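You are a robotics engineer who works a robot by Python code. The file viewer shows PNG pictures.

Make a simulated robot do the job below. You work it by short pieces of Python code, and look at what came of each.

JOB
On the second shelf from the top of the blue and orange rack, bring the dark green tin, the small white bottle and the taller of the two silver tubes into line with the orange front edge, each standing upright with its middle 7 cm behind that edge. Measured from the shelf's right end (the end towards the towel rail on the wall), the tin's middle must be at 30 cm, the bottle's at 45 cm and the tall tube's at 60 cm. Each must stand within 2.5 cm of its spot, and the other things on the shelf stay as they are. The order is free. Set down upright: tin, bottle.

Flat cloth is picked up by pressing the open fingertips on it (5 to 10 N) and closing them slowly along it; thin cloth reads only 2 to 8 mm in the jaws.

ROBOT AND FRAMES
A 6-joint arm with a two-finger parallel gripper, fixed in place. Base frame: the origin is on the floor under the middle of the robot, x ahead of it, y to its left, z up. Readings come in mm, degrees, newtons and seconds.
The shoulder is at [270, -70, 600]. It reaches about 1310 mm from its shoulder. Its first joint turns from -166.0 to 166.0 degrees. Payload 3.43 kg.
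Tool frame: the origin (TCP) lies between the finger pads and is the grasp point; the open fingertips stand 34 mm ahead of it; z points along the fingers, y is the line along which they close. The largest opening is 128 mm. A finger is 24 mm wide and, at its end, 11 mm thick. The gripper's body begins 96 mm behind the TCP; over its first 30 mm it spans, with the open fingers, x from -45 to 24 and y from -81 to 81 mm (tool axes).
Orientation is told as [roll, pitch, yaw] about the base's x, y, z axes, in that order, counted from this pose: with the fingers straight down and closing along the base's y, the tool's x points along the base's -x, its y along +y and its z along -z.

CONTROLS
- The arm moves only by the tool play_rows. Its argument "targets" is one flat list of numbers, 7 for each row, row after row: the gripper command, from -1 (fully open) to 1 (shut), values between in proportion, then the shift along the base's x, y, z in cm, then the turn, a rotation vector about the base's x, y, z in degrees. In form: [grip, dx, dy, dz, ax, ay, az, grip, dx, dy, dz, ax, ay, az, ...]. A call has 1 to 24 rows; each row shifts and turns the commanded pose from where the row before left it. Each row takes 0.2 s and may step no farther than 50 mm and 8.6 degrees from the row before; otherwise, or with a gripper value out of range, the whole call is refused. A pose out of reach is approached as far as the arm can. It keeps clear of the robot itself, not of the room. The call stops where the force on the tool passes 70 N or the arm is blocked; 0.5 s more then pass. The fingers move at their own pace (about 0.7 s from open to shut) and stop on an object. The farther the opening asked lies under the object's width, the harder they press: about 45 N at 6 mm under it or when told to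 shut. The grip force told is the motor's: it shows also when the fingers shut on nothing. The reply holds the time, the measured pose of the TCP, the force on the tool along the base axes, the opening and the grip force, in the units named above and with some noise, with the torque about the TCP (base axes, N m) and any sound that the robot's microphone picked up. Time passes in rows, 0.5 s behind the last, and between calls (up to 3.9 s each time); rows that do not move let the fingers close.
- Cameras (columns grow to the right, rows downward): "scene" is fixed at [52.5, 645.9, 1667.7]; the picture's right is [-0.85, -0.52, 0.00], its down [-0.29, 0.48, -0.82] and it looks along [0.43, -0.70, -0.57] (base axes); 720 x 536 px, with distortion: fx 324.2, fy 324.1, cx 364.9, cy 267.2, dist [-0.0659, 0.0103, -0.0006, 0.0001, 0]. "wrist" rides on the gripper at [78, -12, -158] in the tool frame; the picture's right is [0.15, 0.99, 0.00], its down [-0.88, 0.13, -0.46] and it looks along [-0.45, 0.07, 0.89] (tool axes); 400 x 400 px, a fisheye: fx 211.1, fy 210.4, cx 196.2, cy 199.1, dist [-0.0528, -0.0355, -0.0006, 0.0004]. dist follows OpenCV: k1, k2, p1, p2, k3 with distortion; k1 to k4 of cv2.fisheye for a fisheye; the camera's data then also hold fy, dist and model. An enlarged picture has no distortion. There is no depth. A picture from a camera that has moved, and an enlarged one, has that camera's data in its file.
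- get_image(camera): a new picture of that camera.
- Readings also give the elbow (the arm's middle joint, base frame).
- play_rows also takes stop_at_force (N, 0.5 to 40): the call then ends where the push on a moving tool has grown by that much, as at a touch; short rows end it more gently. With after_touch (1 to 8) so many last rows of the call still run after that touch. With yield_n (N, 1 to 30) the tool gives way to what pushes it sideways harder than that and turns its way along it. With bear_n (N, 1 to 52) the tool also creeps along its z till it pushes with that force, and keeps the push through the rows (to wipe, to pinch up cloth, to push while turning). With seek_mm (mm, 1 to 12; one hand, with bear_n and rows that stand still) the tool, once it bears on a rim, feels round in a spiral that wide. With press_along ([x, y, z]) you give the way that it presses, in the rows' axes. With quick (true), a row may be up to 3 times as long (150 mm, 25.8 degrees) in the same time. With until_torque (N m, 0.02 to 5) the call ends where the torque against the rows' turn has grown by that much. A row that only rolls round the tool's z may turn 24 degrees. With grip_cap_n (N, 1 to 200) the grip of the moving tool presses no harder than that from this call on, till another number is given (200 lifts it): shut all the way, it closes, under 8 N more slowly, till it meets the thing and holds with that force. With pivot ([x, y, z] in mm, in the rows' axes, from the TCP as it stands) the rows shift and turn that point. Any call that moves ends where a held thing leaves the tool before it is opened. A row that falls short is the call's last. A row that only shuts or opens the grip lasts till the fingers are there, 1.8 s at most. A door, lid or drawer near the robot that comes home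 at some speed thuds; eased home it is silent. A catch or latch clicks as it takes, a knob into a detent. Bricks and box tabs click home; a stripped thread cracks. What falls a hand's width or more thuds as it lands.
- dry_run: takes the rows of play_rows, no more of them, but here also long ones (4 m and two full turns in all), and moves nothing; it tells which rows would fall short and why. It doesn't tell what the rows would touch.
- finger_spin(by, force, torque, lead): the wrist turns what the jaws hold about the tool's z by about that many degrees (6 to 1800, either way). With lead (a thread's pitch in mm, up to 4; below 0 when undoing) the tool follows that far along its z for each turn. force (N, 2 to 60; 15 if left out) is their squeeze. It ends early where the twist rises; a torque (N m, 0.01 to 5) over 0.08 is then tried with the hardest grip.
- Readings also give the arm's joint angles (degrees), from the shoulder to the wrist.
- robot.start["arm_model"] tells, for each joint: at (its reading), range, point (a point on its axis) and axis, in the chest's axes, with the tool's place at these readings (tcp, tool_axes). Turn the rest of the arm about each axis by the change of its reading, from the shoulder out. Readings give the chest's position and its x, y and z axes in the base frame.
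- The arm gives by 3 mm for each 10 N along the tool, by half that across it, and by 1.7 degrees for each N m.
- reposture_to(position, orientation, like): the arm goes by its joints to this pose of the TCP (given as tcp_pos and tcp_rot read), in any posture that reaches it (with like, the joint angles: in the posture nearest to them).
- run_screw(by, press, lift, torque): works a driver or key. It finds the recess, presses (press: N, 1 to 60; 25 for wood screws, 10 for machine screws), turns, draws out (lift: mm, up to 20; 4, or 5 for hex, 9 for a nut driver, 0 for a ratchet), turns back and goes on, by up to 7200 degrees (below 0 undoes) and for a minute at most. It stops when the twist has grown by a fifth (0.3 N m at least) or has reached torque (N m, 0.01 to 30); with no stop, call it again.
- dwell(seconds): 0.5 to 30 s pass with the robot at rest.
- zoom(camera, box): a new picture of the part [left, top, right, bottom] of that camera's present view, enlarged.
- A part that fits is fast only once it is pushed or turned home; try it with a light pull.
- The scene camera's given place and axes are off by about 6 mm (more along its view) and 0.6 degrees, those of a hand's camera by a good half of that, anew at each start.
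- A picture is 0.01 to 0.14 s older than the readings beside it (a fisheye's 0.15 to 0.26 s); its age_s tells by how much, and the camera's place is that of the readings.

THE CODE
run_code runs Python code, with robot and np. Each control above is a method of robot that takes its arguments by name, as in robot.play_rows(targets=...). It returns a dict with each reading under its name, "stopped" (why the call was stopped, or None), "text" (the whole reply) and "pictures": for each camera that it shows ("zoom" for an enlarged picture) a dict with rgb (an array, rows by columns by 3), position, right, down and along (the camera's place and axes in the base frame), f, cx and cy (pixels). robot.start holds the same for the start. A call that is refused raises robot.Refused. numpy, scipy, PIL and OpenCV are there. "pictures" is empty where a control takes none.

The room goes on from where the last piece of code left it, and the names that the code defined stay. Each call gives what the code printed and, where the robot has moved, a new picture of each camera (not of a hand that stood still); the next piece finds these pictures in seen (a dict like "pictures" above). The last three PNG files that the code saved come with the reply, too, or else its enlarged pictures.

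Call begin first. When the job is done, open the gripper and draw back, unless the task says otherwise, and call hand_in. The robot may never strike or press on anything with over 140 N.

Request:
begin()

```text
The code runs in /workdir/runs/start0.
time: 0.0
tcp_pos: [654.7, -159.2, 927.1]
tcp_rot: [-0.1, 0.1, 0.1]
force: [-0.2, -0.6, -0.1]
torque: [0.02, 0.02, -0.01]
opening: 127.9
grasp_force: 0.0
joint angles: [13.0, -14.1, 0.0, 107.8, 0.0, 86.3, -13.0]
elbow: [178.3, -47.1, 1166.1]
chest position: [271.0, -1.5, 598.6]
chest axes: [[1.0, 0.0, -0.0013], [0.0, 1.0, 0.0008], [0.0013, -0.0008, 1.0]]
at 0 s; pictures: scene, wrist
```

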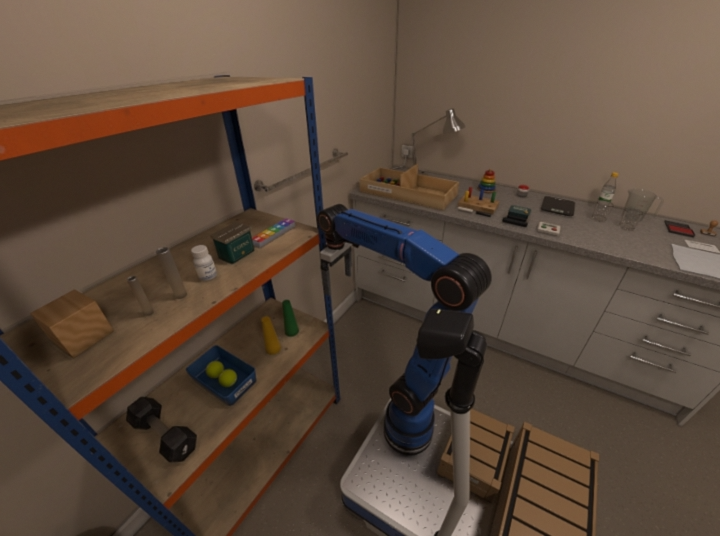

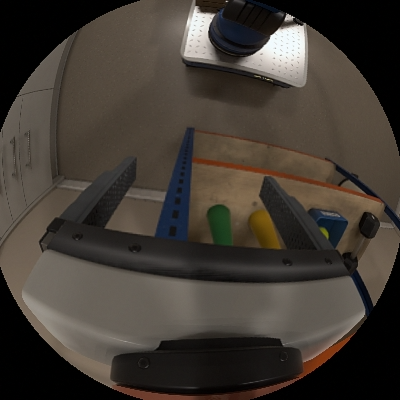

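```python
import numpy as np, cv2, json
from PIL import Image
s=robot.start
for k,v in s.items():
    if k not in('pictures','text'): print(k,v)
for c,p in s['pictures'].items():
    print(c,{k:v for k,v in p.items() if k!='rgb'})
z1=robot.zoom(camera='scene',box=[0,150,340,440])
print({k:v for k,v in z1['pictures']['zoom'].items() if k!='rgb'}, z1['pictures']['zoom']['rgb'].shape)
z2=robot.zoom(camera='scene',box=[180,190,330,310])
z3=robot.zoom(camera='scene',box=[100,220,240,340])
```

```text
stopped None
time 0.0
tcp_pos [654.7, -159.2, 927.1]
tcp_rot [-0.1, 0.1, 0.1]
force [-0.2, -0.6, -0.1]
torque [0.02, 0.02, -0.01]
opening 127.9
grasp_force 0.0
joint angles [13.0, -14.1, 0.0, 107.8, 0.0, 86.3, -13.0]
elbow [178.3, -47.1, 1166.1]
chest position [271.0, -1.5, 598.6]
chest axes [[1.0, 0.0, -0.0013], [0.0, 1.0, 0.0008], [0.0013, -0.0008, 1.0]]
arm_model {'at': [12.98, -14.09, 0.0, 107.77, 0.0, 86.31, -12.98], 'range': [[-164.0, 164.0], [-84.0, 118.0], [0.0, 0.0], [2.0, 147.0], [-164.0, 164.0], [-115.0, 115.0], [-172.0, 172.0]], 'point': [[-0.5, -69.7, -163.4], [-0.8, -69.5, 1.6], [-41.7, -60.0, 168.1], [-94.9, -47.6, 567.6], [59.6, -83.1, 602.6], [382.1, -157.5, 581.8], [382.2, -157.6, 511.8]], 'axis': [[0.0013, -0.0008, -1.0], [0.2246, 0.9744, -0.0005], [0.0, 0.0, 0.0], [0.2246, 0.9744, -0.0005], [0.9725, -0.2242, -0.0628], [0.2246, 0.9744, -0.0005], [0.0015, -0.0009, -1.0]], 'slides': [False, False, False, False, False, False, False], 'tcp': [382.4, -157.7, 330.8], 'tool_axes': [[-1.0, 0.0, -0.0015], [0.0, 1.0, -0.0009], [0.0015, -0.0009, -1.0]]}
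scene {'position': array([  52.5,  645.9, 1667.7]), 'right': array([-0.8533, -0.5214,  0.    ]), 'down': array([-0.2947,  0.4824, -0.8249]), 'along': array([ 0.4301, -0.7039, -0.5653]), 'f': 324.2, 'cx': 364.9, 'cy': 267.2, 'fy': 324.1, 'dist': array([-0.0659,  0.0103, -0.0006,  0.0001,  0.    ]), 'model': 'radial', 'age_s': 0.106}
wrist {'position': array([ 577.7, -171.5, 1085.1]), 'right': array([-0.1454,  0.9894, -0.    ]), 'down': array([0.8807, 0.1294, 0.4556]), 'along': array([ 0.4508,  0.0662, -0.8901]), 'f': 211.1, 'cx': 196.2, 'cy': 199.1, 'fy': 210.4, 'dist': array([-0.0528, -0.0355, -0.0006,  0.0004]), 'model': 'fisheye', 'age_s': 0.227}
{'position': array([  52.5,  645.9, 1667.7]), 'right': array([-0.8533, -0.5214,  0.    ]), 'down': array([-0.2947,  0.4824, -0.8249]), 'along': array([ 0.4301, -0.7039, -0.5653]), 'f': 552.1, 'cx': 691.7, 'cy': 216.4, 'age_s': 0.106} (540, 720, 3)
at 0 s; pictures: 002_zoom.png, 003_zoom.png, 004_zoom.png
```

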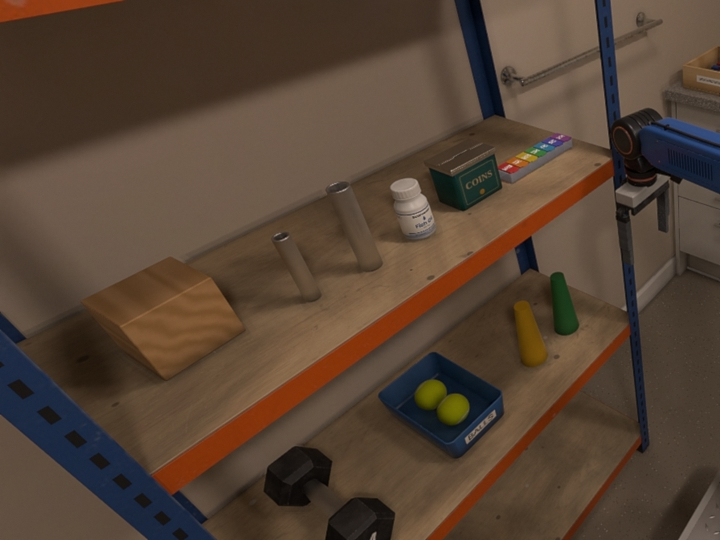

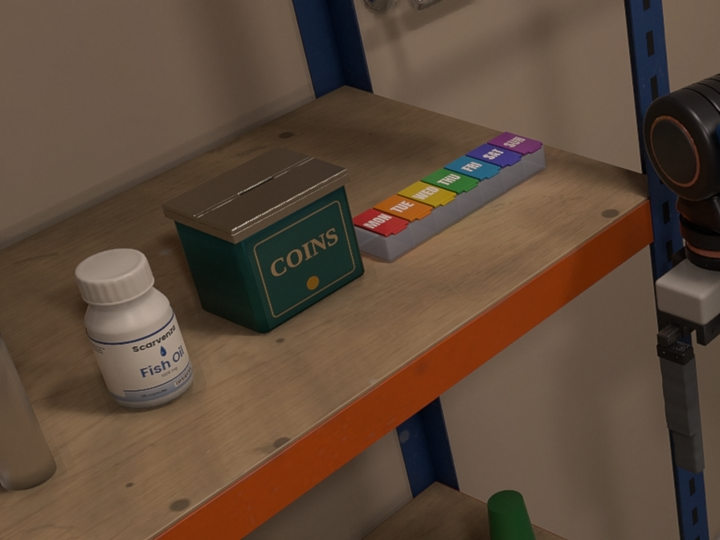

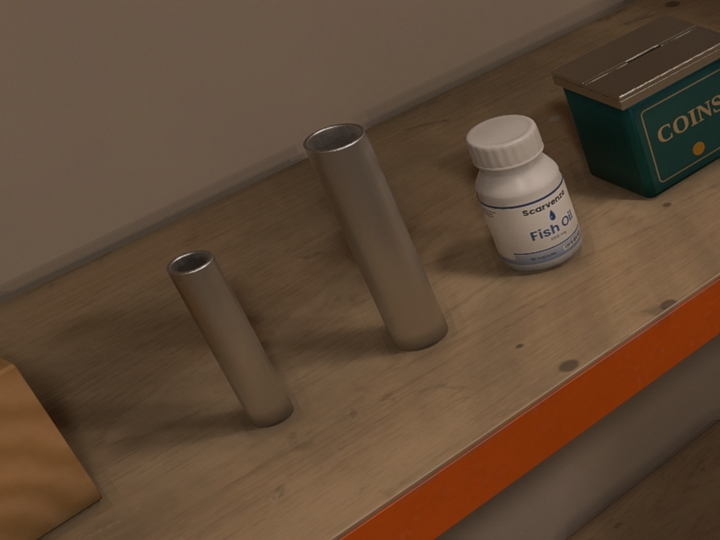

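```python
from scipy.spatial.transform import Rotation as Rot
np.set_printoptions(precision=1,suppress=True)
def camR(p): return np.array([p['right'],p['down'],p['along']],float).T
def Kmat(p): return np.array([[p['f'],0,p['cx']],[0,p.get('fy',p['f']),p['cy']],[0,0,1.]])
def ray(p,uv):
    uv=np.array(uv,float).reshape(1,1,2); m=p.get('model')
    if m=='fisheye': n=cv2.fisheye.undistortPoints(uv,Kmat(p),np.array(p['dist'],float)[:4]).ravel()
    elif m=='radial': n=cv2.undistortPointsIter(uv,Kmat(p),np.array(p['dist'],float),None,None,(3,100,1e-9)).ravel()
    else: n=np.array([(uv[0,0,0]-p['cx'])/p['f'],(uv[0,0,1]-p['cy'])/p.get('fy',p['f'])])
    d=camR(p)@np.array([n[0],n[1],1]); return np.array(p['position'],float),d/np.linalg.norm(d)
def proj(p,P):
    P=np.atleast_2d(np.array(P,float)); c=(P-p['position'])@camR(p); m=p.get('model')
    if m=='fisheye':
        r=np.hypot(c[:,0],c[:,1]); th=np.arctan2(r,c[:,2]); k=p['dist']
        td=th*(1+k[0]*th**2+k[1]*th**4+k[2]*th**6+k[3]*th**8)
        return np.c_[p['f']*td*c[:,0]/r+p['cx'],p['fy']*td*c[:,1]/r+p['cy']]
    if m=='radial': return cv2.projectPoints(c,np.zeros(3),np.zeros(3),Kmat(p),np.array(p['dist'],float))[0].reshape(-1,2)
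    return np.c_[p['f']*c[:,0]/c[:,2]+p['cx'],p['f']*c[:,1]/c[:,2]+p['cy']]
def onplane(p,uv,val,ax=2):
    o,d=ray(p,uv); return o+d*(val-o[ax])/d[ax]
def tri(obs):
    A=np.zeros((3,3));b=np.zeros(3);rs=[]
    for p,uv in obs:
        o,d=ray(p,uv);M=np.eye(3)-np.outer(d,d);A+=M;b+=M@o;rs.append((o,M))
    X=np.linalg.solve(A,b); return X,[round(float(np.linalg.norm(M@(X-o))),1) for o,M in rs]
S0=s['pictures']['scene'];W0=s['pictures']['wrist']
Z1,Z2,Z3=[z['pictures']['zoom'] for z in (z1,z2,z3)]
print('foot',onplane(Z1,(645,451),0))
print('foot tri',tri([(Z1,(645,451)),(W0,(191,128))]))
print('3rd shelf corner',tri([(Z1,(629,325)),(W0,(193,159))]))
for h in (950,1000,1050,1100,1150):
    print(h,onplane(Z2,(648,200),h),onplane(Z1,(152,474),h),onplane(Z2,(346,86),h))
print(proj(Z1,s['tcp_pos']))
```

```text
foot [ 739.1 -182.3    0. ]
foot tri (array([ 726.5, -174.4,   20. ]), [4.8, 4.8])
3rd shelf corner (array([ 724.1, -155. ,  610.4]), [9.6, 9.6])
950 [ 924.6 -368.7  950. ] [903.6 669.2 950. ] [1418.4 -405.9  950. ]
1000 [ 863.8 -298.1 1000. ] [ 844.3  667.6 1000. ] [1323.2 -332.6 1000. ]
1050 [ 803.1 -227.4 1050. ] [ 785.  666. 1050.] [1228.  -259.3 1050. ]
1100 [ 742.3 -156.7 1100. ] [ 725.7  664.3 1100. ] [1132.9 -186.  1100. ]
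1150 [ 681.6  -86.  1150. ] [ 666.4  662.7 1150. ] [1037.7 -112.8 1150. ]
[[650.  236.4]]
at 0 s; pictures: none, as the robot has not moved
```

```python
H=1095
for n,p,uv in [('tin front-left bottom',Z2,(265,333)),('tin front-right bottom',Z2,(364,273)),('tin back-left bottom',Z2,(203,308)),
  ('bottle',Z3,(538,248)),('tall',Z3,(418,329)),('short',Z3,(269,409)),('pill fl',Z2,(390,262)),('pill fr',Z2,(546,166)),('block',Z1,(166,380)),('block2',Z1,(244,330))]:
    print(n,onplane(p,uv,H))
print('top shelf corner',onplane(S0,(304,80),745,0),onplane(S0,(304,95),745,0),onplane(S0,(0,130),745,0),onplane(S0,(0,160),745,0))
print('tall top',onplane(Z3,(335,138),onplane(Z3,(418,329),H)[0],0))
print('bottle top',onplane(Z3,(502,132),onplane(Z3,(538,248),H)[0],0))
print('camera mast',onplane(S0,(445,325),1100),)
z4=robot.zoom(camera='scene',box=[300,180,620,536])
```

```text
tin front-left bottom [ 859.8  138.7 1095. ]
tin front-right bottom [ 862.1   42.9 1095. ]
tin back-left bottom [ 926.   140.2 1095. ]
bottle [ 876.4  223.3 1095. ]
tall [ 865.   321.1 1095. ]
short [ 871.   413.7 1095. ]
pill fl [ 857.3   20.8 1095. ]
pill fr [ 863.  -166.3 1095. ]
block [ 869.6  600.3 1095. ]
block2 [ 879.5  504.2 1095. ]
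top shelf corner [ 745.  -155.  1597.7] [ 745.  -149.5 1559. ] [ 745.  523. 1588.] [ 745.   541.1 1549.5]
tall top [ 865.   322.2 1240.4]
bottle top [ 876.4  220.7 1188.5]
camera mast [ 183.8   51.5 1100. ]
at 0 s; pictures: 005_zoom.png
```

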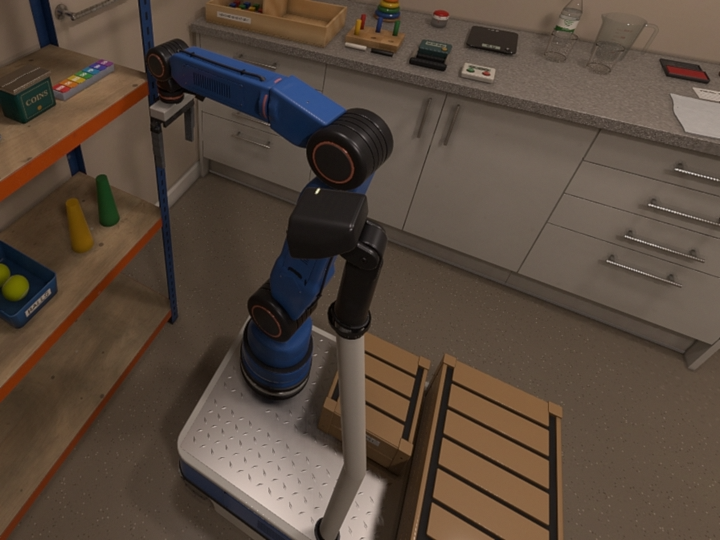

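```python
from scipy.optimize import least_squares
am=s['arm_model'];CP=np.array(s['chest position']);CA=np.array(s['chest axes']).T
R0=np.diag([-1.,1,-1])
def rpy2R(r): return Rot.from_euler('xyz',r,degrees=True).as_matrix()@R0
def R2rpy(R): return Rot.from_matrix(R@R0.T).as_euler('xyz',degrees=True)
def fk(q,pts=False):
    R=np.eye(3);t=np.zeros(3);P=[]
    for i in range(7):
        a=np.array(am['axis'][i]);p=np.array(am['point'][i]);P.append(CP+CA@(R@p+t))
        if i==2: continue
        Ri=Rot.from_rotvec(a/np.linalg.norm(a)*np.radians(q[i]-am['at'][i])).as_matrix()
        t=t+R@(p-Ri@p);R=R@Ri
    X=CP+CA@(R@np.array(am['tcp'])+t);RR=CA@R@np.array(am['tool_axes']).T
    return (X,RR,P) if pts else (X,RR)
def ik(X,R,q0):
    idx=[0,1,3,4,5,6]
    def f(v):
        q=np.zeros(7);q[idx]=v;x,r=fk(q);return np.r_[x-X,300*Rot.from_matrix(r@R.T).as_rotvec()]
    r=least_squares(f,np.array(q0,float)[idx]);q=np.zeros(7);q[idx]=r.x;return q,r.cost
def Rtool(pitch,yaw=0,up=True):
    # pitch: degrees that the fingers point below the horizontal; yaw: heading; camera above if up
    p,y=np.radians([pitch,yaw]);z=np.array([np.cos(p)*np.cos(y),np.cos(p)*np.sin(y),-np.sin(p)])
    x=np.array([np.sin(p)*np.cos(y),np.sin(p)*np.sin(y),np.cos(p)])*(1 if up else -1)
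    return np.c_[x,np.cross(z,x),z]
q0=s['joint angles'];print(fk(q0))
for pitch in (0,15,30,45):
  for X in ([890,90,1140],[812,125,1140],[876,223,1140],[812,275,1140],[865,321,1180],[812,425,1180],[650,100,1250],[650,400,1250]):
    q,c=ik(np.array(X),Rtool(pitch),[-35,-10,0,100,-60,60,-120]);print(pitch,X,q,round(c,2),fk(q,True)[2][3])
```

```text
(array([ 653.7, -159.6,  928.6]), array([[-1., -0.,  0.],
       [ 0.,  1., -0.],
       [-0., -0., -1.]]))
0 [890, 90, 1140] [ -23.6  -13.1    0.   111.7 -108.8   25.   -69.5] 0.0 [ 191.  -105.7 1167.8]
0 [812, 125, 1140] [ -34.   -18.5    0.   115.8 -100.7   34.7  -77.1] 0.0 [ 155.3 -148.6 1157.4]
0 [876, 223, 1140] [ -39.7   -7.2    0.   106.5 -100.9   40.5  -75.7] 0.0 [ 248.9  -88.8 1173.7]
0 [812, 275, 1140] [-50.   -8.1   0.  107.3 -97.6  50.6 -78.1] 0.0 [ 246.8  -99.1 1173.2]
0 [865, 321, 1180] [-48.8  -1.3   0.   95.8 -93.9  48.9 -84. ] 0.0 [ 291.3  -47.2 1173.4]
0 [812, 425, 1180] [-59.6   4.1   0.   89.8 -92.3  59.7 -85.5] 0.0 [ 313.5    2.7 1167.9]
0 [650, 100, 1250] [ -53.   -31.     0.   110.1  -81.9   53.8 -103.5] 0.0 [ 116.2 -275.9 1114. ]
0 [650, 400, 1250] [-74.7  -4.    0.   90.4 -89.   74.7 -93.7] 0.0 [ 271.5  -66.7 1174.3]
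15 [890, 90, 1140] [ -23.1  -12.3    0.   103.4  -57.4   26.8 -119.3] 0.0 [ 198.4 -101.8 1169. ]
15 [812, 125, 1140] [ -33.2  -17.5    0.   107.5  -63.9   36.1 -111.6] 0.0 [ 161.7 -142.2 1159.5]
15 [876, 223, 1140] [ -39.    -6.6    0.    98.2  -68.7   40.7 -105.4] 0.0 [ 253.7  -84.5 1173.9]
15 [812, 275, 1140] [ -49.1   -7.6    0.    99.2  -71.7   50.3 -100.7] 0.0 [ 249.9  -94.6 1173.5]
15 [865, 321, 1180] [ -48.1   -0.2    0.    87.   -67.7   50.9 -107. ] 0.0 [ 298.9  -39.3 1172.7]
15 [812, 425, 1180] [ -58.9    5.2    0.    80.9  -70.5   61.3 -103.2] 0.0 [ 319.9   11.2 1166.2]
15 [650, 100, 1250] [ -51.3  -28.3    0.   100.8  -60.4   60.1 -120.9] 0.0 [ 125.  -252.2 1125.3]
15 [650, 400, 1250] [ -73.8   -2.3    0.    80.8  -71.7   77.7 -105.6] 0.0 [ 276.4  -50.2 1173.9]
30 [890, 90, 1140] [ -21.8   -9.2    0.    93.5  -29.2   41.4 -146. ] 0.0 [ 226.3  -88.7 1172.4]
30 [812, 125, 1140] [ -31.2  -14.5    0.    98.   -37.7   47.2 -135.5] 0.0 [ 184.4 -123.  1165.5]
30 [876, 223, 1140] [ -37.1   -3.9    0.    88.4  -42.9   50.2 -128.6] 0.0 [ 275.1  -67.5 1174.3]
30 [812, 275, 1140] [ -46.9   -5.2    0.    89.7  -48.8   57.2 -120.2] 0.0 [ 265.6  -76.1 1174.3]
30 [865, 321, 1180] [ -46.1    2.9    0.    76.3  -45.9   60.3 -125.4] 0.0 [ 321.4  -18.  1169.6]
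30 [812, 425, 1180] [ -56.8    8.1    0.    70.   -51.    68.9 -118.6] 0.0 [ 338.7   33.5 1160.6]
30 [650, 100, 1250] [ -46.5  -24.2    0.    90.8  -42.1   69.6 -134.7] 0.0 [ 136.9 -211.8 1140.6]
30 [650, 400, 1250] [ -71.     0.8    0.    69.9  -55.4   84.2 -116.2] 0.0 [ 287.5  -21.1 1171.9]
45 [890, 90, 1140] [ -20.    -4.2    0.    82.5  -16.3   59.6 -157.1] 0.0 [ 272.4  -70.3 1174.3]
45 [812, 125, 1140] [ -28.3   -9.9    0.    87.8  -22.2   62.5 -148.5] 0.0 [ 222.8  -96.7 1171.8]
45 [876, 223, 1140] [ -34.5    0.7    0.    77.3  -26.2   65.  -142.3] 0.0 [ 313.   -41.7 1172. ]
45 [812, 275, 1140] [ -43.5   -1.     0.    79.2  -31.4   69.1 -133.8] 0.0 [ 295.2  -47.4 1173.3]
45 [865, 321, 1180] [ -43.2    8.     0.    63.6  -30.2   74.6 -137.6] 0.0 [ 360.7   13.9 1160.7]
45 [812, 425, 1180] [ -53.7   13.1    0.    56.8  -35.2   81.4 -130. ] 0.0 [ 372.7   68.3 1147.6]
45 [650, 100, 1250] [ -40.2  -18.9    0.    80.5  -27.5   82.  -145. ] 0.0 [ 161.2 -163.4 1156.3]
45 [650, 400, 1250] [ -66.8    5.4    0.    57.5  -40.7   94.2 -124.8] 0.0 [ 309.3   19.7 1165.8]
at 0 s; pictures: none, as the robot has not moved
```

```python
last=s
def cur(): return np.array(last['tcp_pos'],float),rpy2R(last['tcp_rot'])
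def show(r):
    print('t',r['time'],'pos',r['tcp_pos'],'rot',r['tcp_rot'],'F',r['force'],'T',r['torque'],'open',r['opening'],'gf',r['grasp_force'],'q',r['joint angles'],'STOP' if r['stopped'] else '',r['stopped'] or '')
    for l in r['text'].split('\n'):
        if any(w in l.lower() for w in('sound','heard','short','thud','click')): print('  !!',l)
def mkrows(poses,g,step=30,astep=6,start=None):
    X,R=start or cur();rows=[]
    for X1,R1 in poses:
        X1=np.array(X1,float);R1=R if R1 is None else R1
        d=X1-X;rv=Rot.from_matrix(R1@R.T).as_rotvec(degrees=True)
        n=max(1,int(np.ceil(max(np.linalg.norm(d)/step,np.linalg.norm(rv)/astep))))
        rows+=[[g,*(d/n/10),*(rv/n)]]*n;X,R=X1,R1
    return rows
def play(rows,**kw):
    global last
    for i in range(0,len(rows),24):
        r=robot.play_rows(targets=[float(v) for row in rows[i:i+24] for v in row],**kw);last=r;show(r)
        if r['stopped']: break
    return r
def go(poses,g,step=30,astep=6,**kw): return play(mkrows(poses,g,step,astep),**kw)
hull=np.array([[x,y,z] for x,y,z in [(12,75,34),(-12,75,34),(12,-75,34),(-12,-75,34),(-45,81,-96),(-45,-81,-96),(24,81,-96),(24,-81,-96),(110,40,-158),(110,-60,-158),(-50,0,-250),(50,0,-250)]])
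qa,_=ik(np.array([520,-100,960.]),R0,q0)
qb,_=ik(np.array([620,130,1230.]),Rtool(25),[-45,-24,0,90,-42,70,-134])
print(qa,qb)
path=[]
for t in np.linspace(0,1,17):
    q=qa+(qb-qa)*t;X,R,P=fk(q,True);h=hull@R.T+X;path.append((X,R));print(X,h[:,0].max().round(),P[3],P[5])
rows=mkrows([(np.array([520,-100,960.]),R0)]+path[1:],-1,40,7.5);print(len(rows))
print(robot.dry_run(targets=[float(v) for r in mkrows([(np.array([520,-100,960.]),R0)]+path[1:],-1,400,75) for v in r])['text'])
```

```text
[  6.6 -28.2   0.  113.4   0.   94.7  -6.6] [ -58.7  -26.     0.    97.   -54.5   72.1 -121.9]
[ 520. -100.  960.] 570.0 [  41.   -44.5 1125.9] [ 520.1 -100.  1211. ]
[530.7 -97.5 968.7] 587.0 [  40.9  -60.9 1126.5] [ 521.3  -82.2 1219.1]
[541.9 -93.5 978.7] 606.0 [  42.   -77.3 1127. ] [ 521.2  -64.3 1227.1]
[553.6 -87.8 989.9] 621.0 [  44.3  -93.4 1127.6] [ 519.7  -46.4 1235.1]
[ 565.4  -80.5 1002.3] 633.0 [  47.7 -109.2 1128.1] [ 516.9  -28.8 1243.1]
[ 577.1  -71.3 1016. ] 651.0 [  52.2 -124.7 1128.6] [ 512.6  -11.5 1251.1]
[ 588.4  -60.3 1030.8] 668.0 [  57.7 -139.7 1129.1] [ 507.1    5.4 1259. ]
[ 599.   -47.4 1046.7] 682.0 [  64.3 -154.2 1129.7] [ 500.2   21.7 1266.9]
[ 608.6  -32.8 1063.7] 691.0 [  71.9 -168.1 1130.2] [ 492.2   37.4 1274.7]
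[ 616.9  -16.4 1081.7] 699.0 [  80.3 -181.3 1130.7] [ 483.    52.4 1282.5]
[ 623.7    1.5 1100.6] 704.0 [  89.7 -193.9 1131.2] [ 472.7   66.6 1290.3]
[ 628.7   20.9 1120.5] 706.0 [  99.9 -205.6 1131.7] [ 461.3   79.8 1298. ]
[ 631.6   41.4 1141.1] 703.0 [ 110.8 -216.6 1132.2] [ 449.1   92.1 1305.7]
[ 632.4   62.8 1162.5] 696.0 [ 122.5 -226.7 1132.7] [ 436.   103.3 1313.4]
[ 630.8   85.  1184.4] 685.0 [ 134.7 -235.8 1133.3] [ 422.1  113.4 1320.9]
[ 626.7  107.4 1207. ] 672.0 [ 147.5 -244.1 1133.8] [ 407.6  122.4 1328.5]
[ 620.  130. 1230.] 656.0 [ 160.8 -251.3 1134.2] [ 392.5  130.1 1336. ]
36
every row is in reach
at 0 s; pictures: scene, wrist
```

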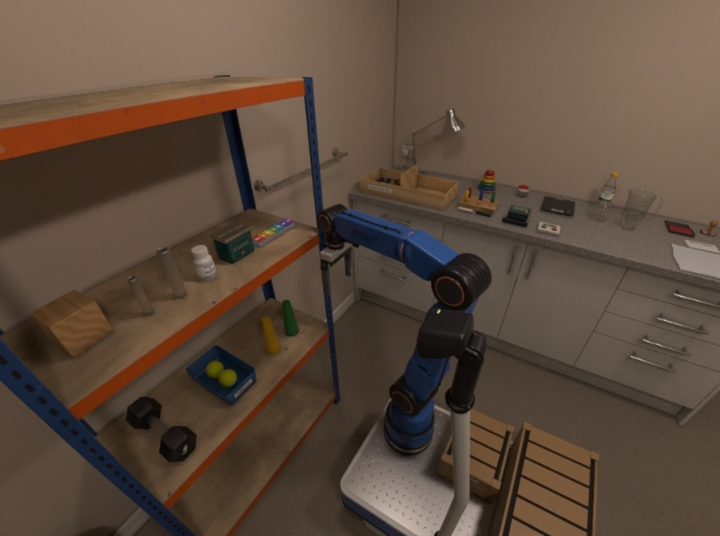

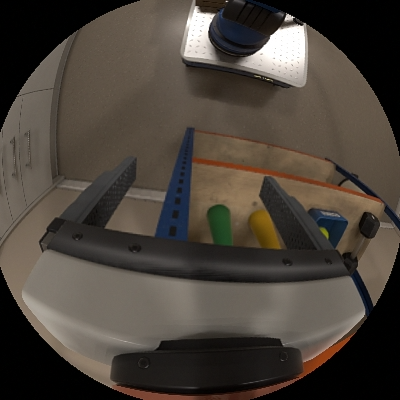

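```python
path2=[(X-np.array([50*np.sin(np.pi*min(1,i/16)**1.3),0,0]),R) for i,(X,R) in enumerate(path)]
print(robot.dry_run(targets=[float(v) for r in mkrows(path2,-1,400,75) for v in r])['text'])
r=go(path2,-1,35,7.5)
```

```text
every row is in reach
t 5.3 pos [570.4, -9.0, 1092.8] rot [-31.1, 24.3, 98.7] F [0.6, -0.3, -0.1] T [0.01, 0.01, -0.04] open 127.9 gf 0.1 q [-39.6, -30.7, 0.0, 105.1, -34.7, 87.4, -70.1]  
t 9.0 pos [619.7, 127.7, 1233.5] rot [-0.4, 64.9, 179.4] F [-0.4, -0.1, -0.5] T [0.02, 0.02, -0.04] open 127.9 gf 0.1 q [-58.9, -26.0, 0.0, 96.4, -54.4, 72.8, -122.1]
at 9 s; pictures: scene, wrist
```

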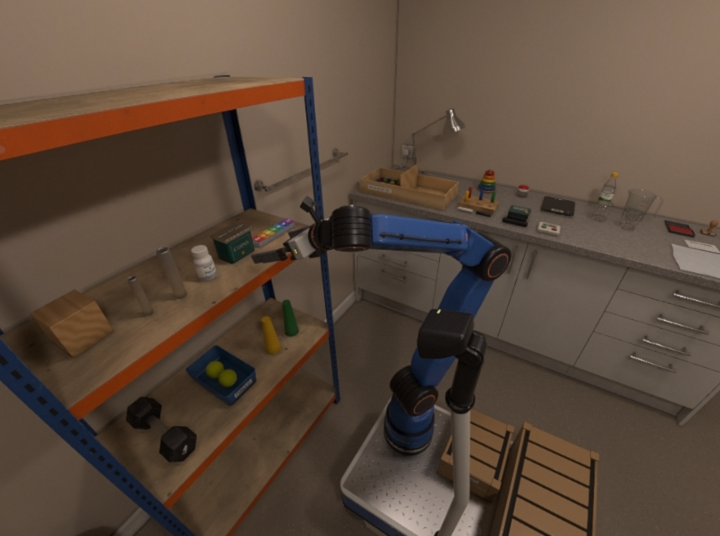

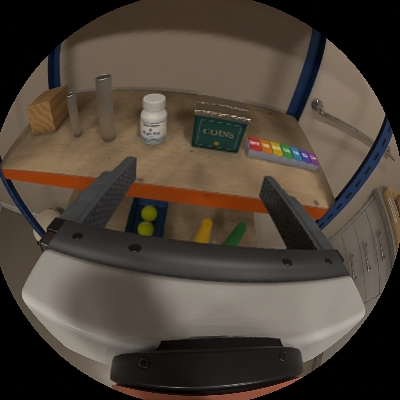

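```python
def zm(cam,box):
    p=robot.zoom(camera=cam,box=box)['pictures']['zoom'];print({k:v for k,v in p.items() if k!='rgb'},p['rgb'].shape);return p
W1=seen['wrist']
A1=zm('wrist',[130,70,270,210]);A2=zm('wrist',[240,110,360,230]);A3=zm('wrist',[0,60,150,210])
```

```text
{'position': array([ 509.9,  138.5, 1370.6]), 'right': array([ 0.1, -1. ,  0.1]), 'down': array([-0.8, -0.1, -0.6]), 'along': array([ 0.6, -0.1, -0.8]), 'f': 474.8, 'cx': 187.6, 'cy': 373.2, 'age_s': 0.217} (400, 400, 3)
{'position': array([ 509.9,  138.5, 1370.6]), 'right': array([ 0.1, -1. ,  0.1]), 'down': array([-0.8, -0.1, -0.6]), 'along': array([ 0.6, -0.1, -0.8]), 'f': 384.3, 'cx': -81.8, 'cy': 291.8, 'age_s': 0.217} (400, 400, 3)
{'position': array([ 509.9,  138.5, 1370.6]), 'right': array([ 0.1, -1. ,  0.1]), 'down': array([-0.8, -0.1, -0.6]), 'along': array([ 0.6, -0.1, -0.8]), 'f': 178.8, 'cx': 383.2, 'cy': 383.2, 'age_s': 0.217} (400, 400, 3)
at 9 s; pictures: 012_zoom.png, 013_zoom.png, 014_zoom.png
```

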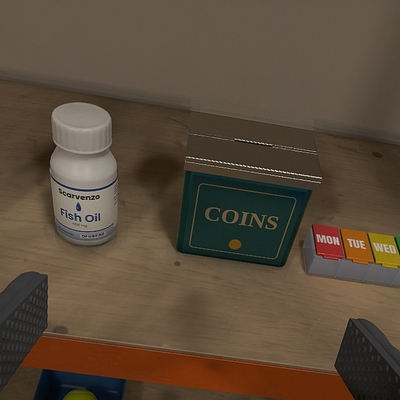

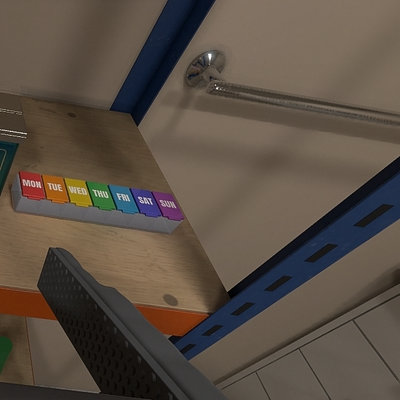

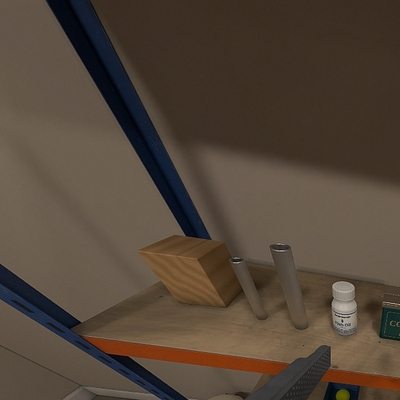

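```python
np.set_printoptions(precision=1,suppress=True)
for n,o in [('tin dot',[(Z2,(313,283)),(A1,(235,244))]),('tin fl',[(Z2,(266,333)),(A1,(177,251))]),('tin fr',[(Z2,(364,273)),(A1,(284,267))]),
 ('knot r',[(Z2,(609,213)),(A2,(170,300))]),('knot back',[(Z2,(286,134)),(A2,(72,115))]),('knot tin',[(Z2,(280,340)),(A1,(178,263))]),('knot b',[(Z2,(281,442)),(A1,(61,329))]),
 ('back corner',[(Z2,(346,86)),(A2,(130,113))]),('cap',[(Z2,(110,266)),(A1,(82,116))]),('tall top',[(Z3,(335,138)),(A3,(280,247))]),('short top',[(Z3,(190,263)),(A3,(237,260))])]:
    print(n,*tri(o))
r=go([([640,-90,1220],Rtool(20))],-1)
W2=r['pictures'].get('wrist')
B1=zm('wrist',[170,90,290,210]);B2=zm('wrist',[70,70,210,210])
```

```text
tin dot [ 873.7   81.3 1103.8] [1.3, 1.3]
tin fl [ 868.6  133.2 1090.2] [1.6, 1.6]
tin fr [ 883.2   27.3 1080.2] [0.1, 0.1]
knot r [ 761.3 -136.6 1092.8] [5.4, 5.4]
knot back [1146.4 -118.3 1077.3] [3.2, 3.2]
knot tin [ 857.2  130.9 1086.4] [1.1, 1.1]
knot b [ 755.6  215.  1089.8] [0.9, 0.9]
back corner [1188.9 -230.5 1075.6] [5.1, 5.1]
cap [ 881.1  219.6 1190.5] [3.7, 3.7]
tall top [ 865.9  321.7 1245. ] [4.6, 4.6]
short top [ 874.6  413.9 1208.7] [4.9, 4.9]
t 11.0 pos [638.9, -59.1, 1215.9] rot [-0.3, 69.4, 179.6] F [-0.2, 0.3, -0.1] T [0.03, -0.01, 0.0] open 127.9 gf 0.0 q [-5.4, -36.6, 0.0, 105.2, -7.7, 42.4, -172.3]  
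  !! out of reach, approached as far as the arm can: row 8 (row 8: joint 6 at its end (1 is at the shoulder); short by 28.0 mm and 1.0 degrees)
{'position': array([ 518. ,  -49.5, 1344.8]), 'right': array([ 0. , -1. ,  0.1]), 'down': array([-0.7, -0.1, -0.7]), 'along': array([ 0.7, -0.1, -0.7]), 'f': 566.3, 'cx': 82.0, 'cy': 367.9, 'age_s': 0.217} (400, 400, 3)
{'position': array([ 518. ,  -49.5, 1344.8]), 'right': array([ 0. , -1. ,  0.1]), 'down': array([-0.7, -0.1, -0.7]), 'along': array([ 0.7, -0.1, -0.7]), 'f': 397.9, 'cx': 367.2, 'cy': 375.6, 'age_s': 0.217} (400, 400, 3)
at 11 s; pictures: scene, wrist, 016_zoom.png, 017_zoom.png
```

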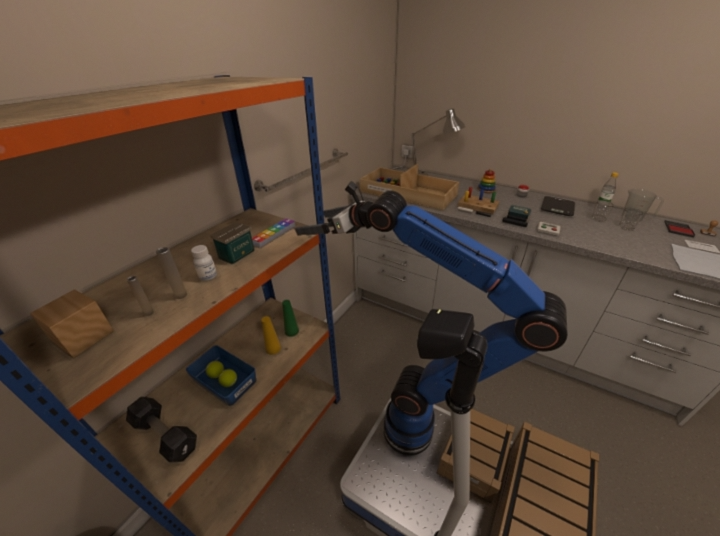

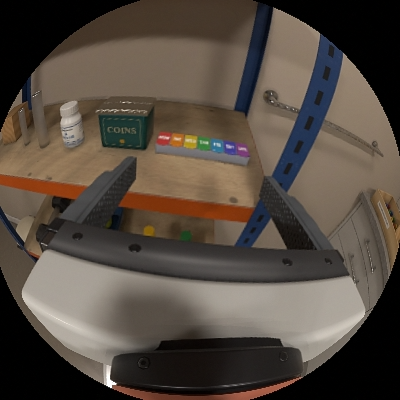

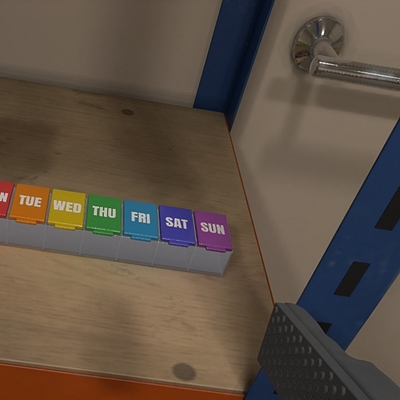

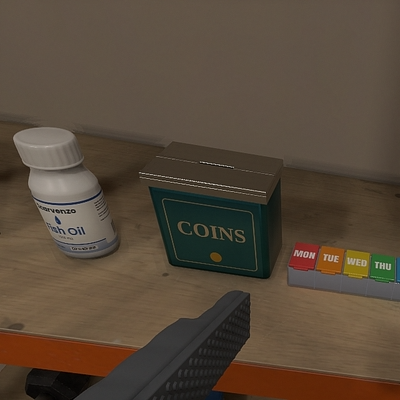

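```python
for n,o in [('tin dot',[(B2,(216,257)),(A1,(235,244))]),('tin fl',[(B2,(168,264)),(A1,(177,251))]),
 ('knot r',[(B1,(184,372)),(A2,(170,300))]),('knot back',[(B1,(128,112)),(A2,(72,115))]),('knot b',[(B2,(14,326)),(A1,(61,329))]),
 ('back corner',[(B1,(224,113)),(A2,(130,113))]),('cap',[(B2,(45,137)),(A1,(82,116))])]:
    print(n,*tri(o))
r=go([([640,100,1220],Rtool(20)),([660,380,1220],Rtool(20))],-1)
C1=zm('wrist',[110,50,260,200]);C2=zm('wrist',[220,80,340,200]);C3=zm('wrist',[20,90,150,220])
```

```text
tin dot [ 856.8   84.1 1117.2] [0.5, 0.5]
tin fl [ 857.   133.5 1100.7] [0.4, 0.4]
knot r [ 752.2 -135.  1098.3] [0.5, 0.5]
knot back [1106.  -102.4 1098.5] [0.5, 0.5]
knot b [ 747.9  212.7 1099.3] [0.5, 0.5]
back corner [1147.8 -209.7 1097. ] [1.0, 1.0]
cap [ 873.   217.2 1197.7] [0.7, 0.7]
t 15.3 pos [658.1, 379.0, 1223.5] rot [0.9, 70.0, -179.1] F [-0.4, 0.6, 0.5] T [-0.04, 0.01, 0.01] open 127.9 gf 0.1 q [-71.4, -4.2, 0.0, 83.2, -66.3, 76.8, -107.3]  
{'position': array([ 536. ,  388.2, 1350.5]), 'right': array([ 0.1, -1. ,  0.1]), 'down': array([-0.7, -0.1, -0.7]), 'along': array([ 0.7, -0.1, -0.7]), 'f': 387.3, 'cx': 234.6, 'cy': 398.0, 'age_s': 0.203} (400, 400, 3)
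{'position': array([ 536. ,  388.2, 1350.5]), 'right': array([ 0.1, -1. ,  0.1]), 'down': array([-0.7, -0.1, -0.7]), 'along': array([ 0.7, -0.1, -0.7]), 'f': 403.8, 'cx': -45.9, 'cy': 383.9, 'age_s': 0.203} (400, 400, 3)
{'position': array([ 536. ,  388.2, 1350.5]), 'right': array([ 0.1, -1. ,  0.1]), 'down': array([-0.7, -0.1, -0.7]), 'along': array([ 0.7, -0.1, -0.7]), 'f': 261.9, 'cx': 458.4, 'cy': 322.8, 'age_s': 0.203} (400, 400, 3)
at 15 s; pictures: scene, wrist, 020_zoom.png, 021_zoom.png, 022_zoom.png
```

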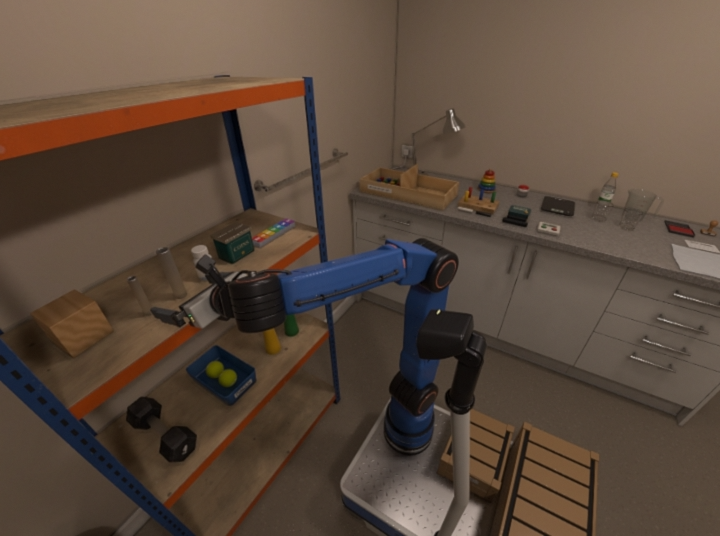

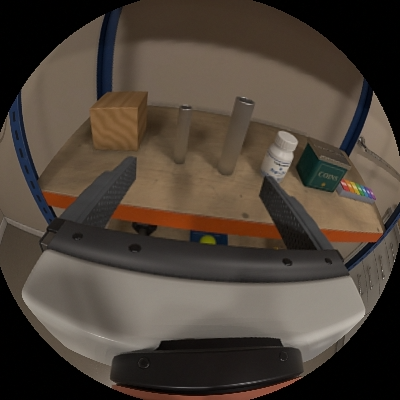

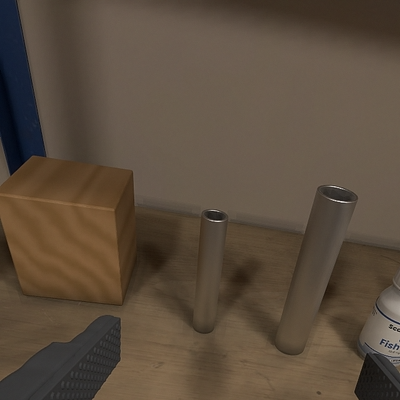

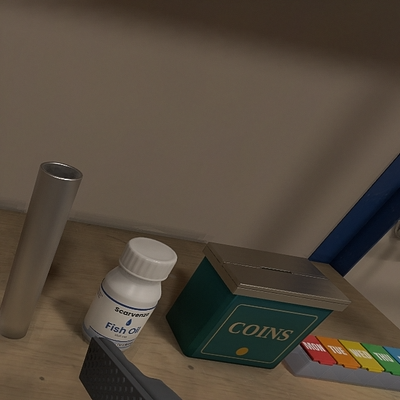

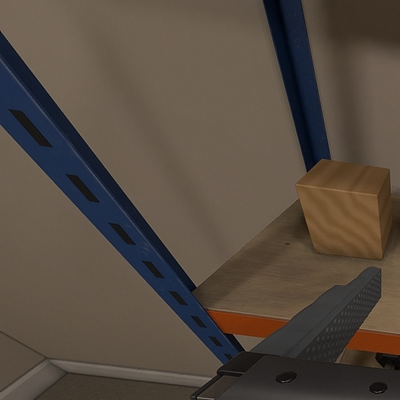

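```python
C4=zm('wrist',[190,165,290,265])
for n,o in [('tin dot',[(B2,(216,257)),(A1,(235,244)),(C2,(242,352))]),('tin fl',[(B2,(168,264)),(A1,(177,251)),(C2,(186,357))]),
 ('cap',[(B2,(45,137)),(A1,(82,116)),(C2,(152,251))]),('tall top',[(A3,(280,247)),(C1,(337,194)),(C2,(62,171))]),('short top',[(A3,(237,260)),(C1,(215,215))]),
 ('lid fl',[(B2,(139,173)),(A1,(185,157)),(C2,(238,283))]),('lid fr',[(B2,(267,192)),(A1,(322,177)),(C2,(351,301))]),('lid bl',[(B2,(173,141)),(A1,(192,111)),(C2,(207,242))]),('lid br',[(B2,(283,159)),(A1,(316,130)),(C2,(309,260))])]:
    print(n,*tri(o))
H=1099
print('front edge')
for p,uv in [(A1,(42,337)),(A1,(335,373)),(B1,(5,364)),(B1,(243,396)),(B2,(5,333)),(A2,(2,287)),(A2,(207,314)),(C3,(208,309)),(C3,(395,334)),(A3,(90,337)),(A3,(398,377))]: print(onplane(p,uv,H))
print('right end')
for p,uv in [(B1,(231,135)),(B1,(273,300)),(A2,(137,126)),(A2,(229,296))]: print(onplane(p,uv,H))
print('left end')
for p,uv in [(C3,(193,291)),(C3,(298,200))]: print(onplane(p,uv,H))
print('bases',onplane(C1,(291,345),H),onplane(C1,(204,326),H),onplane(A1,(86,231),H))
print('pill',onplane(A1,(306,273),H),onplane(B1,(223,277),H))
```

```text
{'position': array([ 536. ,  388.2, 1350.5]), 'right': array([ 0.1, -1. ,  0.1]), 'down': array([-0.7, -0.1, -0.7]), 'along': array([ 0.7, -0.1, -0.7]), 'f': 745.2, 'cx': 22.8, 'cy': 133.4, 'age_s': 0.203} (400, 400, 3)
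tin dot [ 849.3   82.9 1121.4] [1.4, 2.7, 2.0]
tin fl [ 849.8  131.4 1105. ] [1.5, 2.6, 2.1]
cap [ 864.8  213.1 1200.6] [1.6, 2.8, 1.8]
tall top [ 850.6  312.3 1253.5] [1.4, 0.9, 0.7]
short top [ 861.9  402.4 1218.6] [0.8, 0.8]
lid fl [ 849.9  135.2 1190.8] [1.5, 2.3, 1.2]
lid fr [ 849.3   31.3 1191.9] [1.5, 2.9, 1.7]
lid bl [ 922.6  134.4 1191.7] [1.1, 2.3, 1.6]
lid br [ 917.7   30.4 1193.8] [0.9, 3.0, 2.4]
front edge
[ 738.6  224.4 1099. ]
[ 740.8    2.3 1099. ]
[ 738.6  -27.6 1099. ]
[ 737.5 -169.5 1099. ]
[ 738.8  214.  1099. ]
[ 740.8   36.8 1099. ]
[ 740.5 -168.6 1099. ]
[ 740.2  656.6 1099. ]
[ 739.4  440.6 1099. ]
[ 742.1  650.5 1099. ]
[ 742.9   86.6 1099. ]
right end
[1088.7 -208.7 1099. ]
[ 832.1 -205.5 1099. ]
[1104.8 -207.9 1099. ]
[ 768.4 -204.6 1099. ]
left end
[ 765.1  690.4 1099. ]
[1036.1  690.  1099. ]
bases [ 859.2  308.6 1099. ] [ 869.7  402.2 1099. ] [ 869.5  217.2 1099. ]
pill [ 855.1   14.1 1099. ] [ 850.5 -171.1 1099. ]
at 15 s; pictures: 024_zoom.png
```

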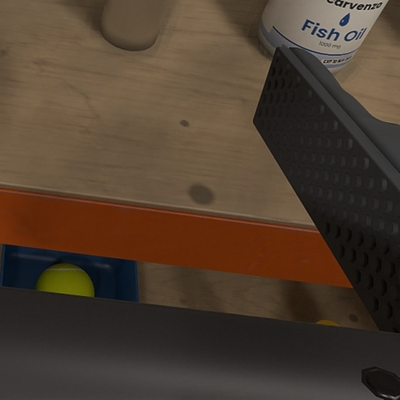

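```python
def G(w): return 1-2*w/128
RT=Rtool(15)
r=go([([700,311,1210],RT),([770,311,1182],RT)],G(72),step=20)
r=play([[G(72),0,0,0,0,0,0]]*2)
D1=zm('wrist',[130,40,290,200])
Xc,Rc=cur();print(Rc.round(3).tolist())
print(proj(D1,[[851,312,1253],[859,309,1099],[856,311,1176]]))
```

```text
t 17.5 pos [769.6, 309.4, 1181.1] rot [-0.5, 75.0, 179.5] F [-0.8, 0.8, -0.5] T [0.0, 0.0, 0.0] open 71.8 gf 0.1 q [-56.0, -7.2, 0.0, 93.7, -70.1, 58.5, -103.6]  
t 18.0 pos [769.1, 309.4, 1181.3] rot [-0.5, 75.0, 179.5] F [-0.4, -0.1, -0.5] T [0.0, 0.04, -0.01] open 71.8 gf 0.0 q [-56.1, -7.2, 0.0, 93.7, -70.1, 58.5, -103.6]  
{'position': array([ 636.4,  319.2, 1296.9]), 'right': array([ 0. , -1. ,  0.1]), 'down': array([-0.7, -0.1, -0.7]), 'along': array([ 0.7, -0.1, -0.7]), 'f': 330.5, 'cx': 158.1, 'cy': 398.2, 'age_s': 0.198} (400, 400, 3)
[[0.259, -0.0, 0.966], [-0.002, -1.0, 0.0], [0.966, -0.002, -0.259]]
[[174.6 205.1]
 [148.5 395.2]
 [158.  320.6]]
at 18 s; pictures: scene, wrist, 027_zoom.png
```

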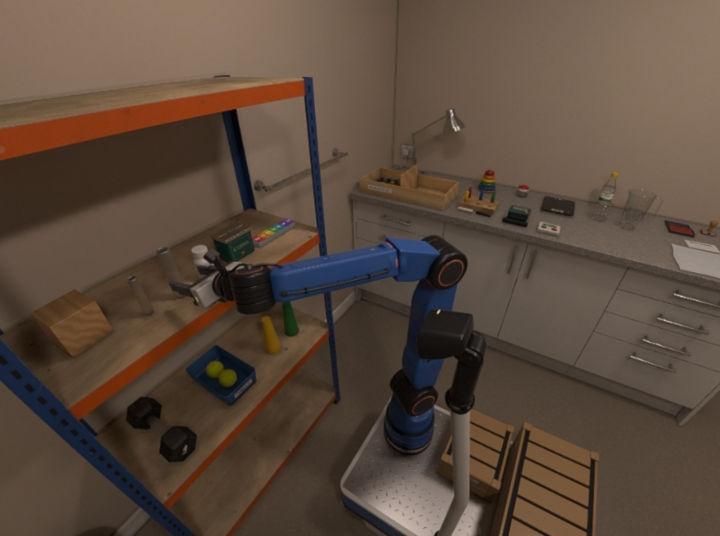

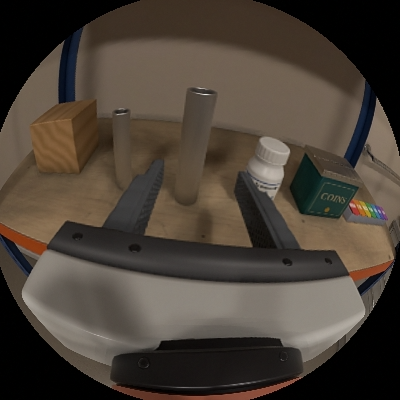

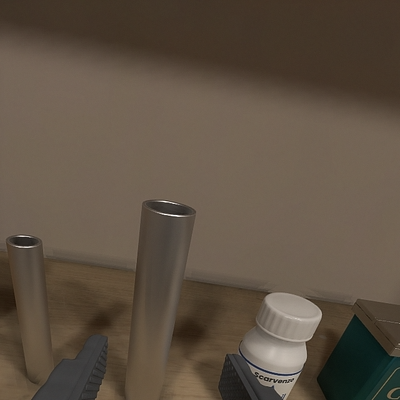

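```python
D2=zm('wrist',[140,130,270,260])
Xc,Rc=cur();w=last['opening']/2
tips=np.array([[12,w,34],[-12,w,34],[12,-w,34],[-12,-w,34]])@Rc.T+Xc
print(proj(D2,tips))
print('tall top',*tri([(A3,(280,247)),(C1,(337,194)),(C2,(62,171)),(D1,(168.5,208))]))
print('short top',*tri([(A3,(237,260)),(C1,(215,215)),(D1,(24,241))]))
print('cap',*tri([(B2,(45,137)),(A1,(82,116)),(C2,(152,251)),(D1,(293,306))]))
print(onplane(D1,(142,205),1252),onplane(D1,(195,211),1252))
im=cv2.resize(D2['rgb'],None,fx=2,fy=2,interpolation=cv2.INTER_CUBIC)
for u in proj(D2,tips): cv2.circle(im,(int(u[0]*2),int(u[1]*2)),3,(255,0,0),-1)
Image.fromarray(im).save('d2.png')
```

```text
{'position': array([ 636.4,  319.2, 1296.9]), 'right': array([ 0. , -1. ,  0.1]), 'down': array([-0.7, -0.1, -0.7]), 'along': array([ 0.7, -0.1, -0.7]), 'f': 589.8, 'cx': 170.8, 'cy': 213.6, 'age_s': 0.198} (400, 400, 3)
[[275.7 143.3]
 [260.8 205. ]
 [ 67.4 113.8]
 [ 62.9 178.4]]
tall top [ 850.9  313.1 1252.8] [2.0, 0.6, 1.3, 2.7]
short top [ 861.6  403.2 1217.9] [1.8, 0.9, 2.3]
cap [ 865.5  213.6 1199.8] [1.4, 2.8, 2.2, 1.6]
[ 843.2  330.1 1252. ] [ 849.8  299.9 1252. ]
at 18 s; pictures: d2.png
```

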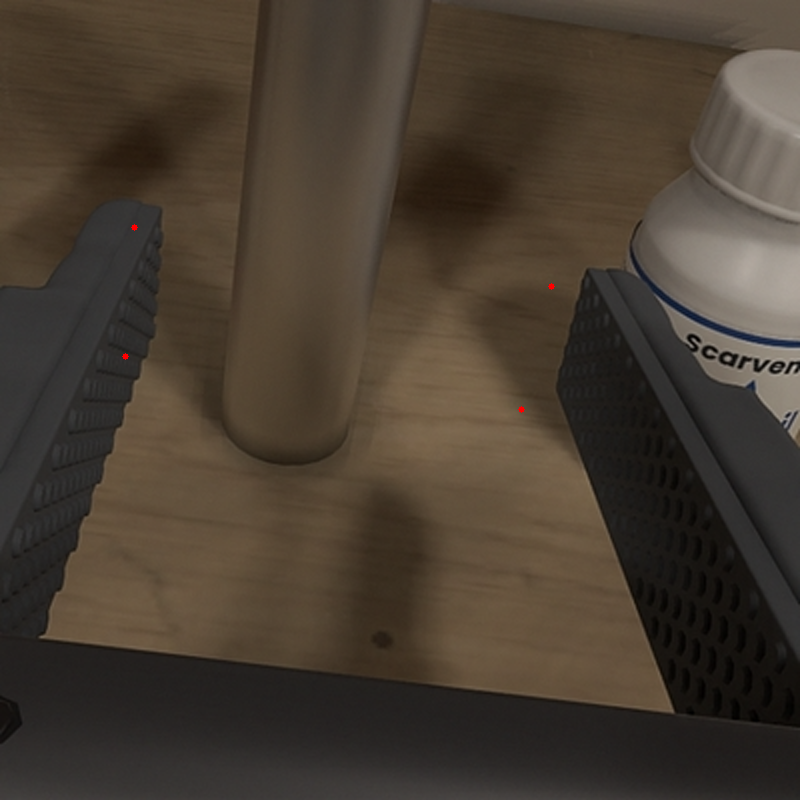

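```python
obs={
'tin dot':[(B2,(216,257)),(A1,(235,244)),(C2,(242,352)),(Z2,(313,283))],
'cap':[(B2,(45,137)),(A1,(82,116)),(C2,(152,251)),(D1,(293,306)),(Z2,(110,266))],
'tall top':[(A3,(280,247)),(C1,(337,194)),(C2,(62,171)),(D1,(168.5,208)),(Z3,(335,138))],
'short top':[(A3,(237,260)),(C1,(215,215)),(D1,(24,241)),(Z3,(190,263))],
'lid fl':[(B2,(139,173)),(A1,(185,157)),(C2,(238,283)),(Z2,(232,231))],'lid fr':[(B2,(267,192)),(A1,(322,177)),(C2,(351,301)),(Z2,(349,169))],
'lid bl':[(B2,(173,141)),(A1,(192,111)),(C2,(207,242)),(Z2,(163,205))],'lid br':[(B2,(283,159)),(A1,(316,130)),(C2,(309,260)),(Z2,(283,148))],
'k r':[(B1,(184,372)),(A2,(170,300)),(Z2,(609,213))],'k back':[(B1,(128,112)),(A2,(72,115)),(Z2,(286,134))],
'k b':[(B2,(14,326)),(A1,(61,329)),(C4,(201,194)),(Z2,(281,442)),(Z3,(668,304))][:3]+[(Z2,(180,505))],
'k s':[(C4,(185,123)),(D2,(191,320)),(Z2,(130,484)),(Z3,(519,346))],
'k tin':[(A1,(178,263)),(Z2,(280,340))],
}
# check which scene knot is which
for uv in [(281,442),(180,505),(130,484)]: print(uv,onplane(Z2,uv,1099))
print(onplane(A1,(61,329),1099),onplane(C4,(201,194),1099),onplane(C4,(185,123),1099),onplane(D2,(191,320),1099),onplane(B2,(14,326),1099))
```

```text
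(281, 442) [ 743.1  222.  1099. ]
(180, 505) [ 745.8  296.1 1099. ]
(130, 484) [ 789.2  299.4 1099. ]
[ 748.8  212.8 1099. ] [ 749.8  281.8 1099. ] [ 793.8  284.9 1099. ] [ 791.6  289.  1099. ] [ 747.5  212.7 1099. ]
at 18 s; pictures: none, as the robot has not moved
```

```python
obs['k b']=[(B2,(14,326)),(A1,(61,329)),(Z2,(281,442))]
obs['k c']=[(C4,(201,194)),(Z2,(180,505)),(Z3,(569,366))]
tipobs=[(D2,tips[0],(293.5,134.5)),(D2,tips[1],(278.5,194.5)),(D2,tips[2],(80.5,104))]
SP=np.array(S0['position'])
def iss(p): return np.linalg.norm(np.array(p['position'])-SP)<1
def corr(p,e):
    R=camR(p);R2=R@Rot.from_rotvec(e[3:6],degrees=True).as_matrix()
    q=dict(p);q['position']=np.array(p['position'])+R@e[:3];q['right'],q['down'],q['along']=R2.T;return q
names=list(obs);X0=np.array([tri(obs[n])[0] for n in names])
views=[A1,B1,C1,D1]
def vi(p): return int(np.argmin([np.linalg.norm(np.array(p['position'])-v['position']) for v in views]))
def cc(p,v,loc=True):
    if iss(p): return corr(p,v[6:12])
    return corr(corr(p,v[:6]),v[12+6*vi(p):18+6*vi(p)]) if loc else corr(p,v[:6])
def res(v):
    X=v[36:].reshape(-1,3);r=[]
    for n,x in zip(names,X):
        for p,uv in obs[n]: r+=list((proj(cc(p,v),x)[0]-uv)/1.5)
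    for p,x,uv in tipobs: r+=list((proj(cc(p,v,False),x)[0]-uv)/3)
    r+=list(v[:3]/3)+list(v[3:6]/.35)+list(v[6:9]/6)+list(v[9:12]/.6)
    for i in range(4): r+=list(v[12+6*i:15+6*i]/1.0)+list(v[15+6*i:18+6*i]/.15)
    kz=np.array([x[2] for n,x in zip(names,X) if n.startswith('k ')]);r+=list((kz-kz.mean())/.7)
    return np.array(r)
sol=least_squares(res,np.r_[np.zeros(36),X0.ravel()]);V=sol.x
np.set_printoptions(precision=2,suppress=True)
print(sol.cost,len(sol.fun),V[:6],V[6:12]);print(V[12:36].reshape(4,6))
np.set_printoptions(precision=1,suppress=True)
LM=dict(zip(names,V[36:].reshape(-1,3)))
for n in names: print(n,LM[n])
H=np.mean([LM[n][2] for n in names if n.startswith('k ')]);print(H)
print('front edge')
for p,uv in [(A1,(42,337)),(A1,(335,373)),(B1,(5,364)),(B1,(243,396)),(C4,(0,187)),(C4,(316,227)),(C3,(208,309)),(C3,(395,334)),(Z2,(648,200)),(Z1,(152,474))]: print(onplane(cc(p,V),uv,H))
print('right end')
for p,uv in [(B1,(231,135)),(B1,(273,300)),(A2,(137,126)),(A2,(229,296)),(Z2,(640,173)),(Z2,(373,94))]: print(onplane(cc(p,V),uv,H))
print('left end')
for p,uv in [(C3,(193,291)),(C3,(298,200))]: print(onplane(cc(p,V),uv,H))
print('tube base',[onplane(cc(D2,V),uv,H) for uv in [(111,207),(174,212),(142,232)]])
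```

```text
14.692604816254313 152 [-4.7   2.24  2.8  -0.2  -0.13 -0.2 ] [ 2.37 -3.7   0.21 -0.31  0.24  0.5 ]
[[ 0.72  0.62  0.44 -0.12  0.07  0.03]
 [-0.59 -0.32 -0.12  0.05 -0.08 -0.06]
 [-1.09  0.01 -0.2   0.03 -0.04 -0.05]
 [ 0.86 -0.32  0.02  0.03  0.07  0.02]]
tin dot [ 848.8   88.5 1115.7]
cap [ 864.4  219.1 1194.6]
tall top [ 853.7  318.5 1246.3]
short top [ 863.9  409.6 1210.6]
lid fl [ 848.7  140.5 1185.2]
lid fr [ 848.4   36.8 1186.3]
lid bl [ 921.   140.3 1185.7]
lid br [ 917.7   36.5 1187.3]
k r [ 748.2 -127.6 1097.3]
k back [1093.9  -93.6 1097.3]
k b [ 742.5  215.3 1097.2]
k s [ 789.8  292.7 1097.3]
k tin [ 836.   135.3 1097.2]
k c [ 746.5  289.3 1097.2]
1097.2618731464966
front edge
[ 732.6  226.5 1097.3]
[ 735.4    7.9 1097.3]
[ 735.1  -21.9 1097.3]
[ 734.9 -162.2 1097.3]
[ 735.2  378.7 1097.3]
[ 736.6  238.1 1097.3]
[ 735.1  658.8 1097.3]
[ 735.4  445.8 1097.3]
[ 736.4 -162.5 1097.3]
[ 733.6  659.9 1097.3]
right end
[1079.3 -198.2 1097.3]
[ 828.1 -197.  1097.3]
[1090.3 -196.  1097.3]
[ 763.2 -195.9 1097.3]
[ 771.8 -197.2 1097.3]
[1091.4 -195.7 1097.3]
left end
[ 759.3  692.2 1097.3]
[1024.4  691.8 1097.3]
tube base [array([ 852.6,  333.7, 1097.3]), array([ 855.1,  302.5, 1097.3]), array([ 838. ,  317.2, 1097.3])]
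at 18 s; pictures: none, as the robot has not moved
```

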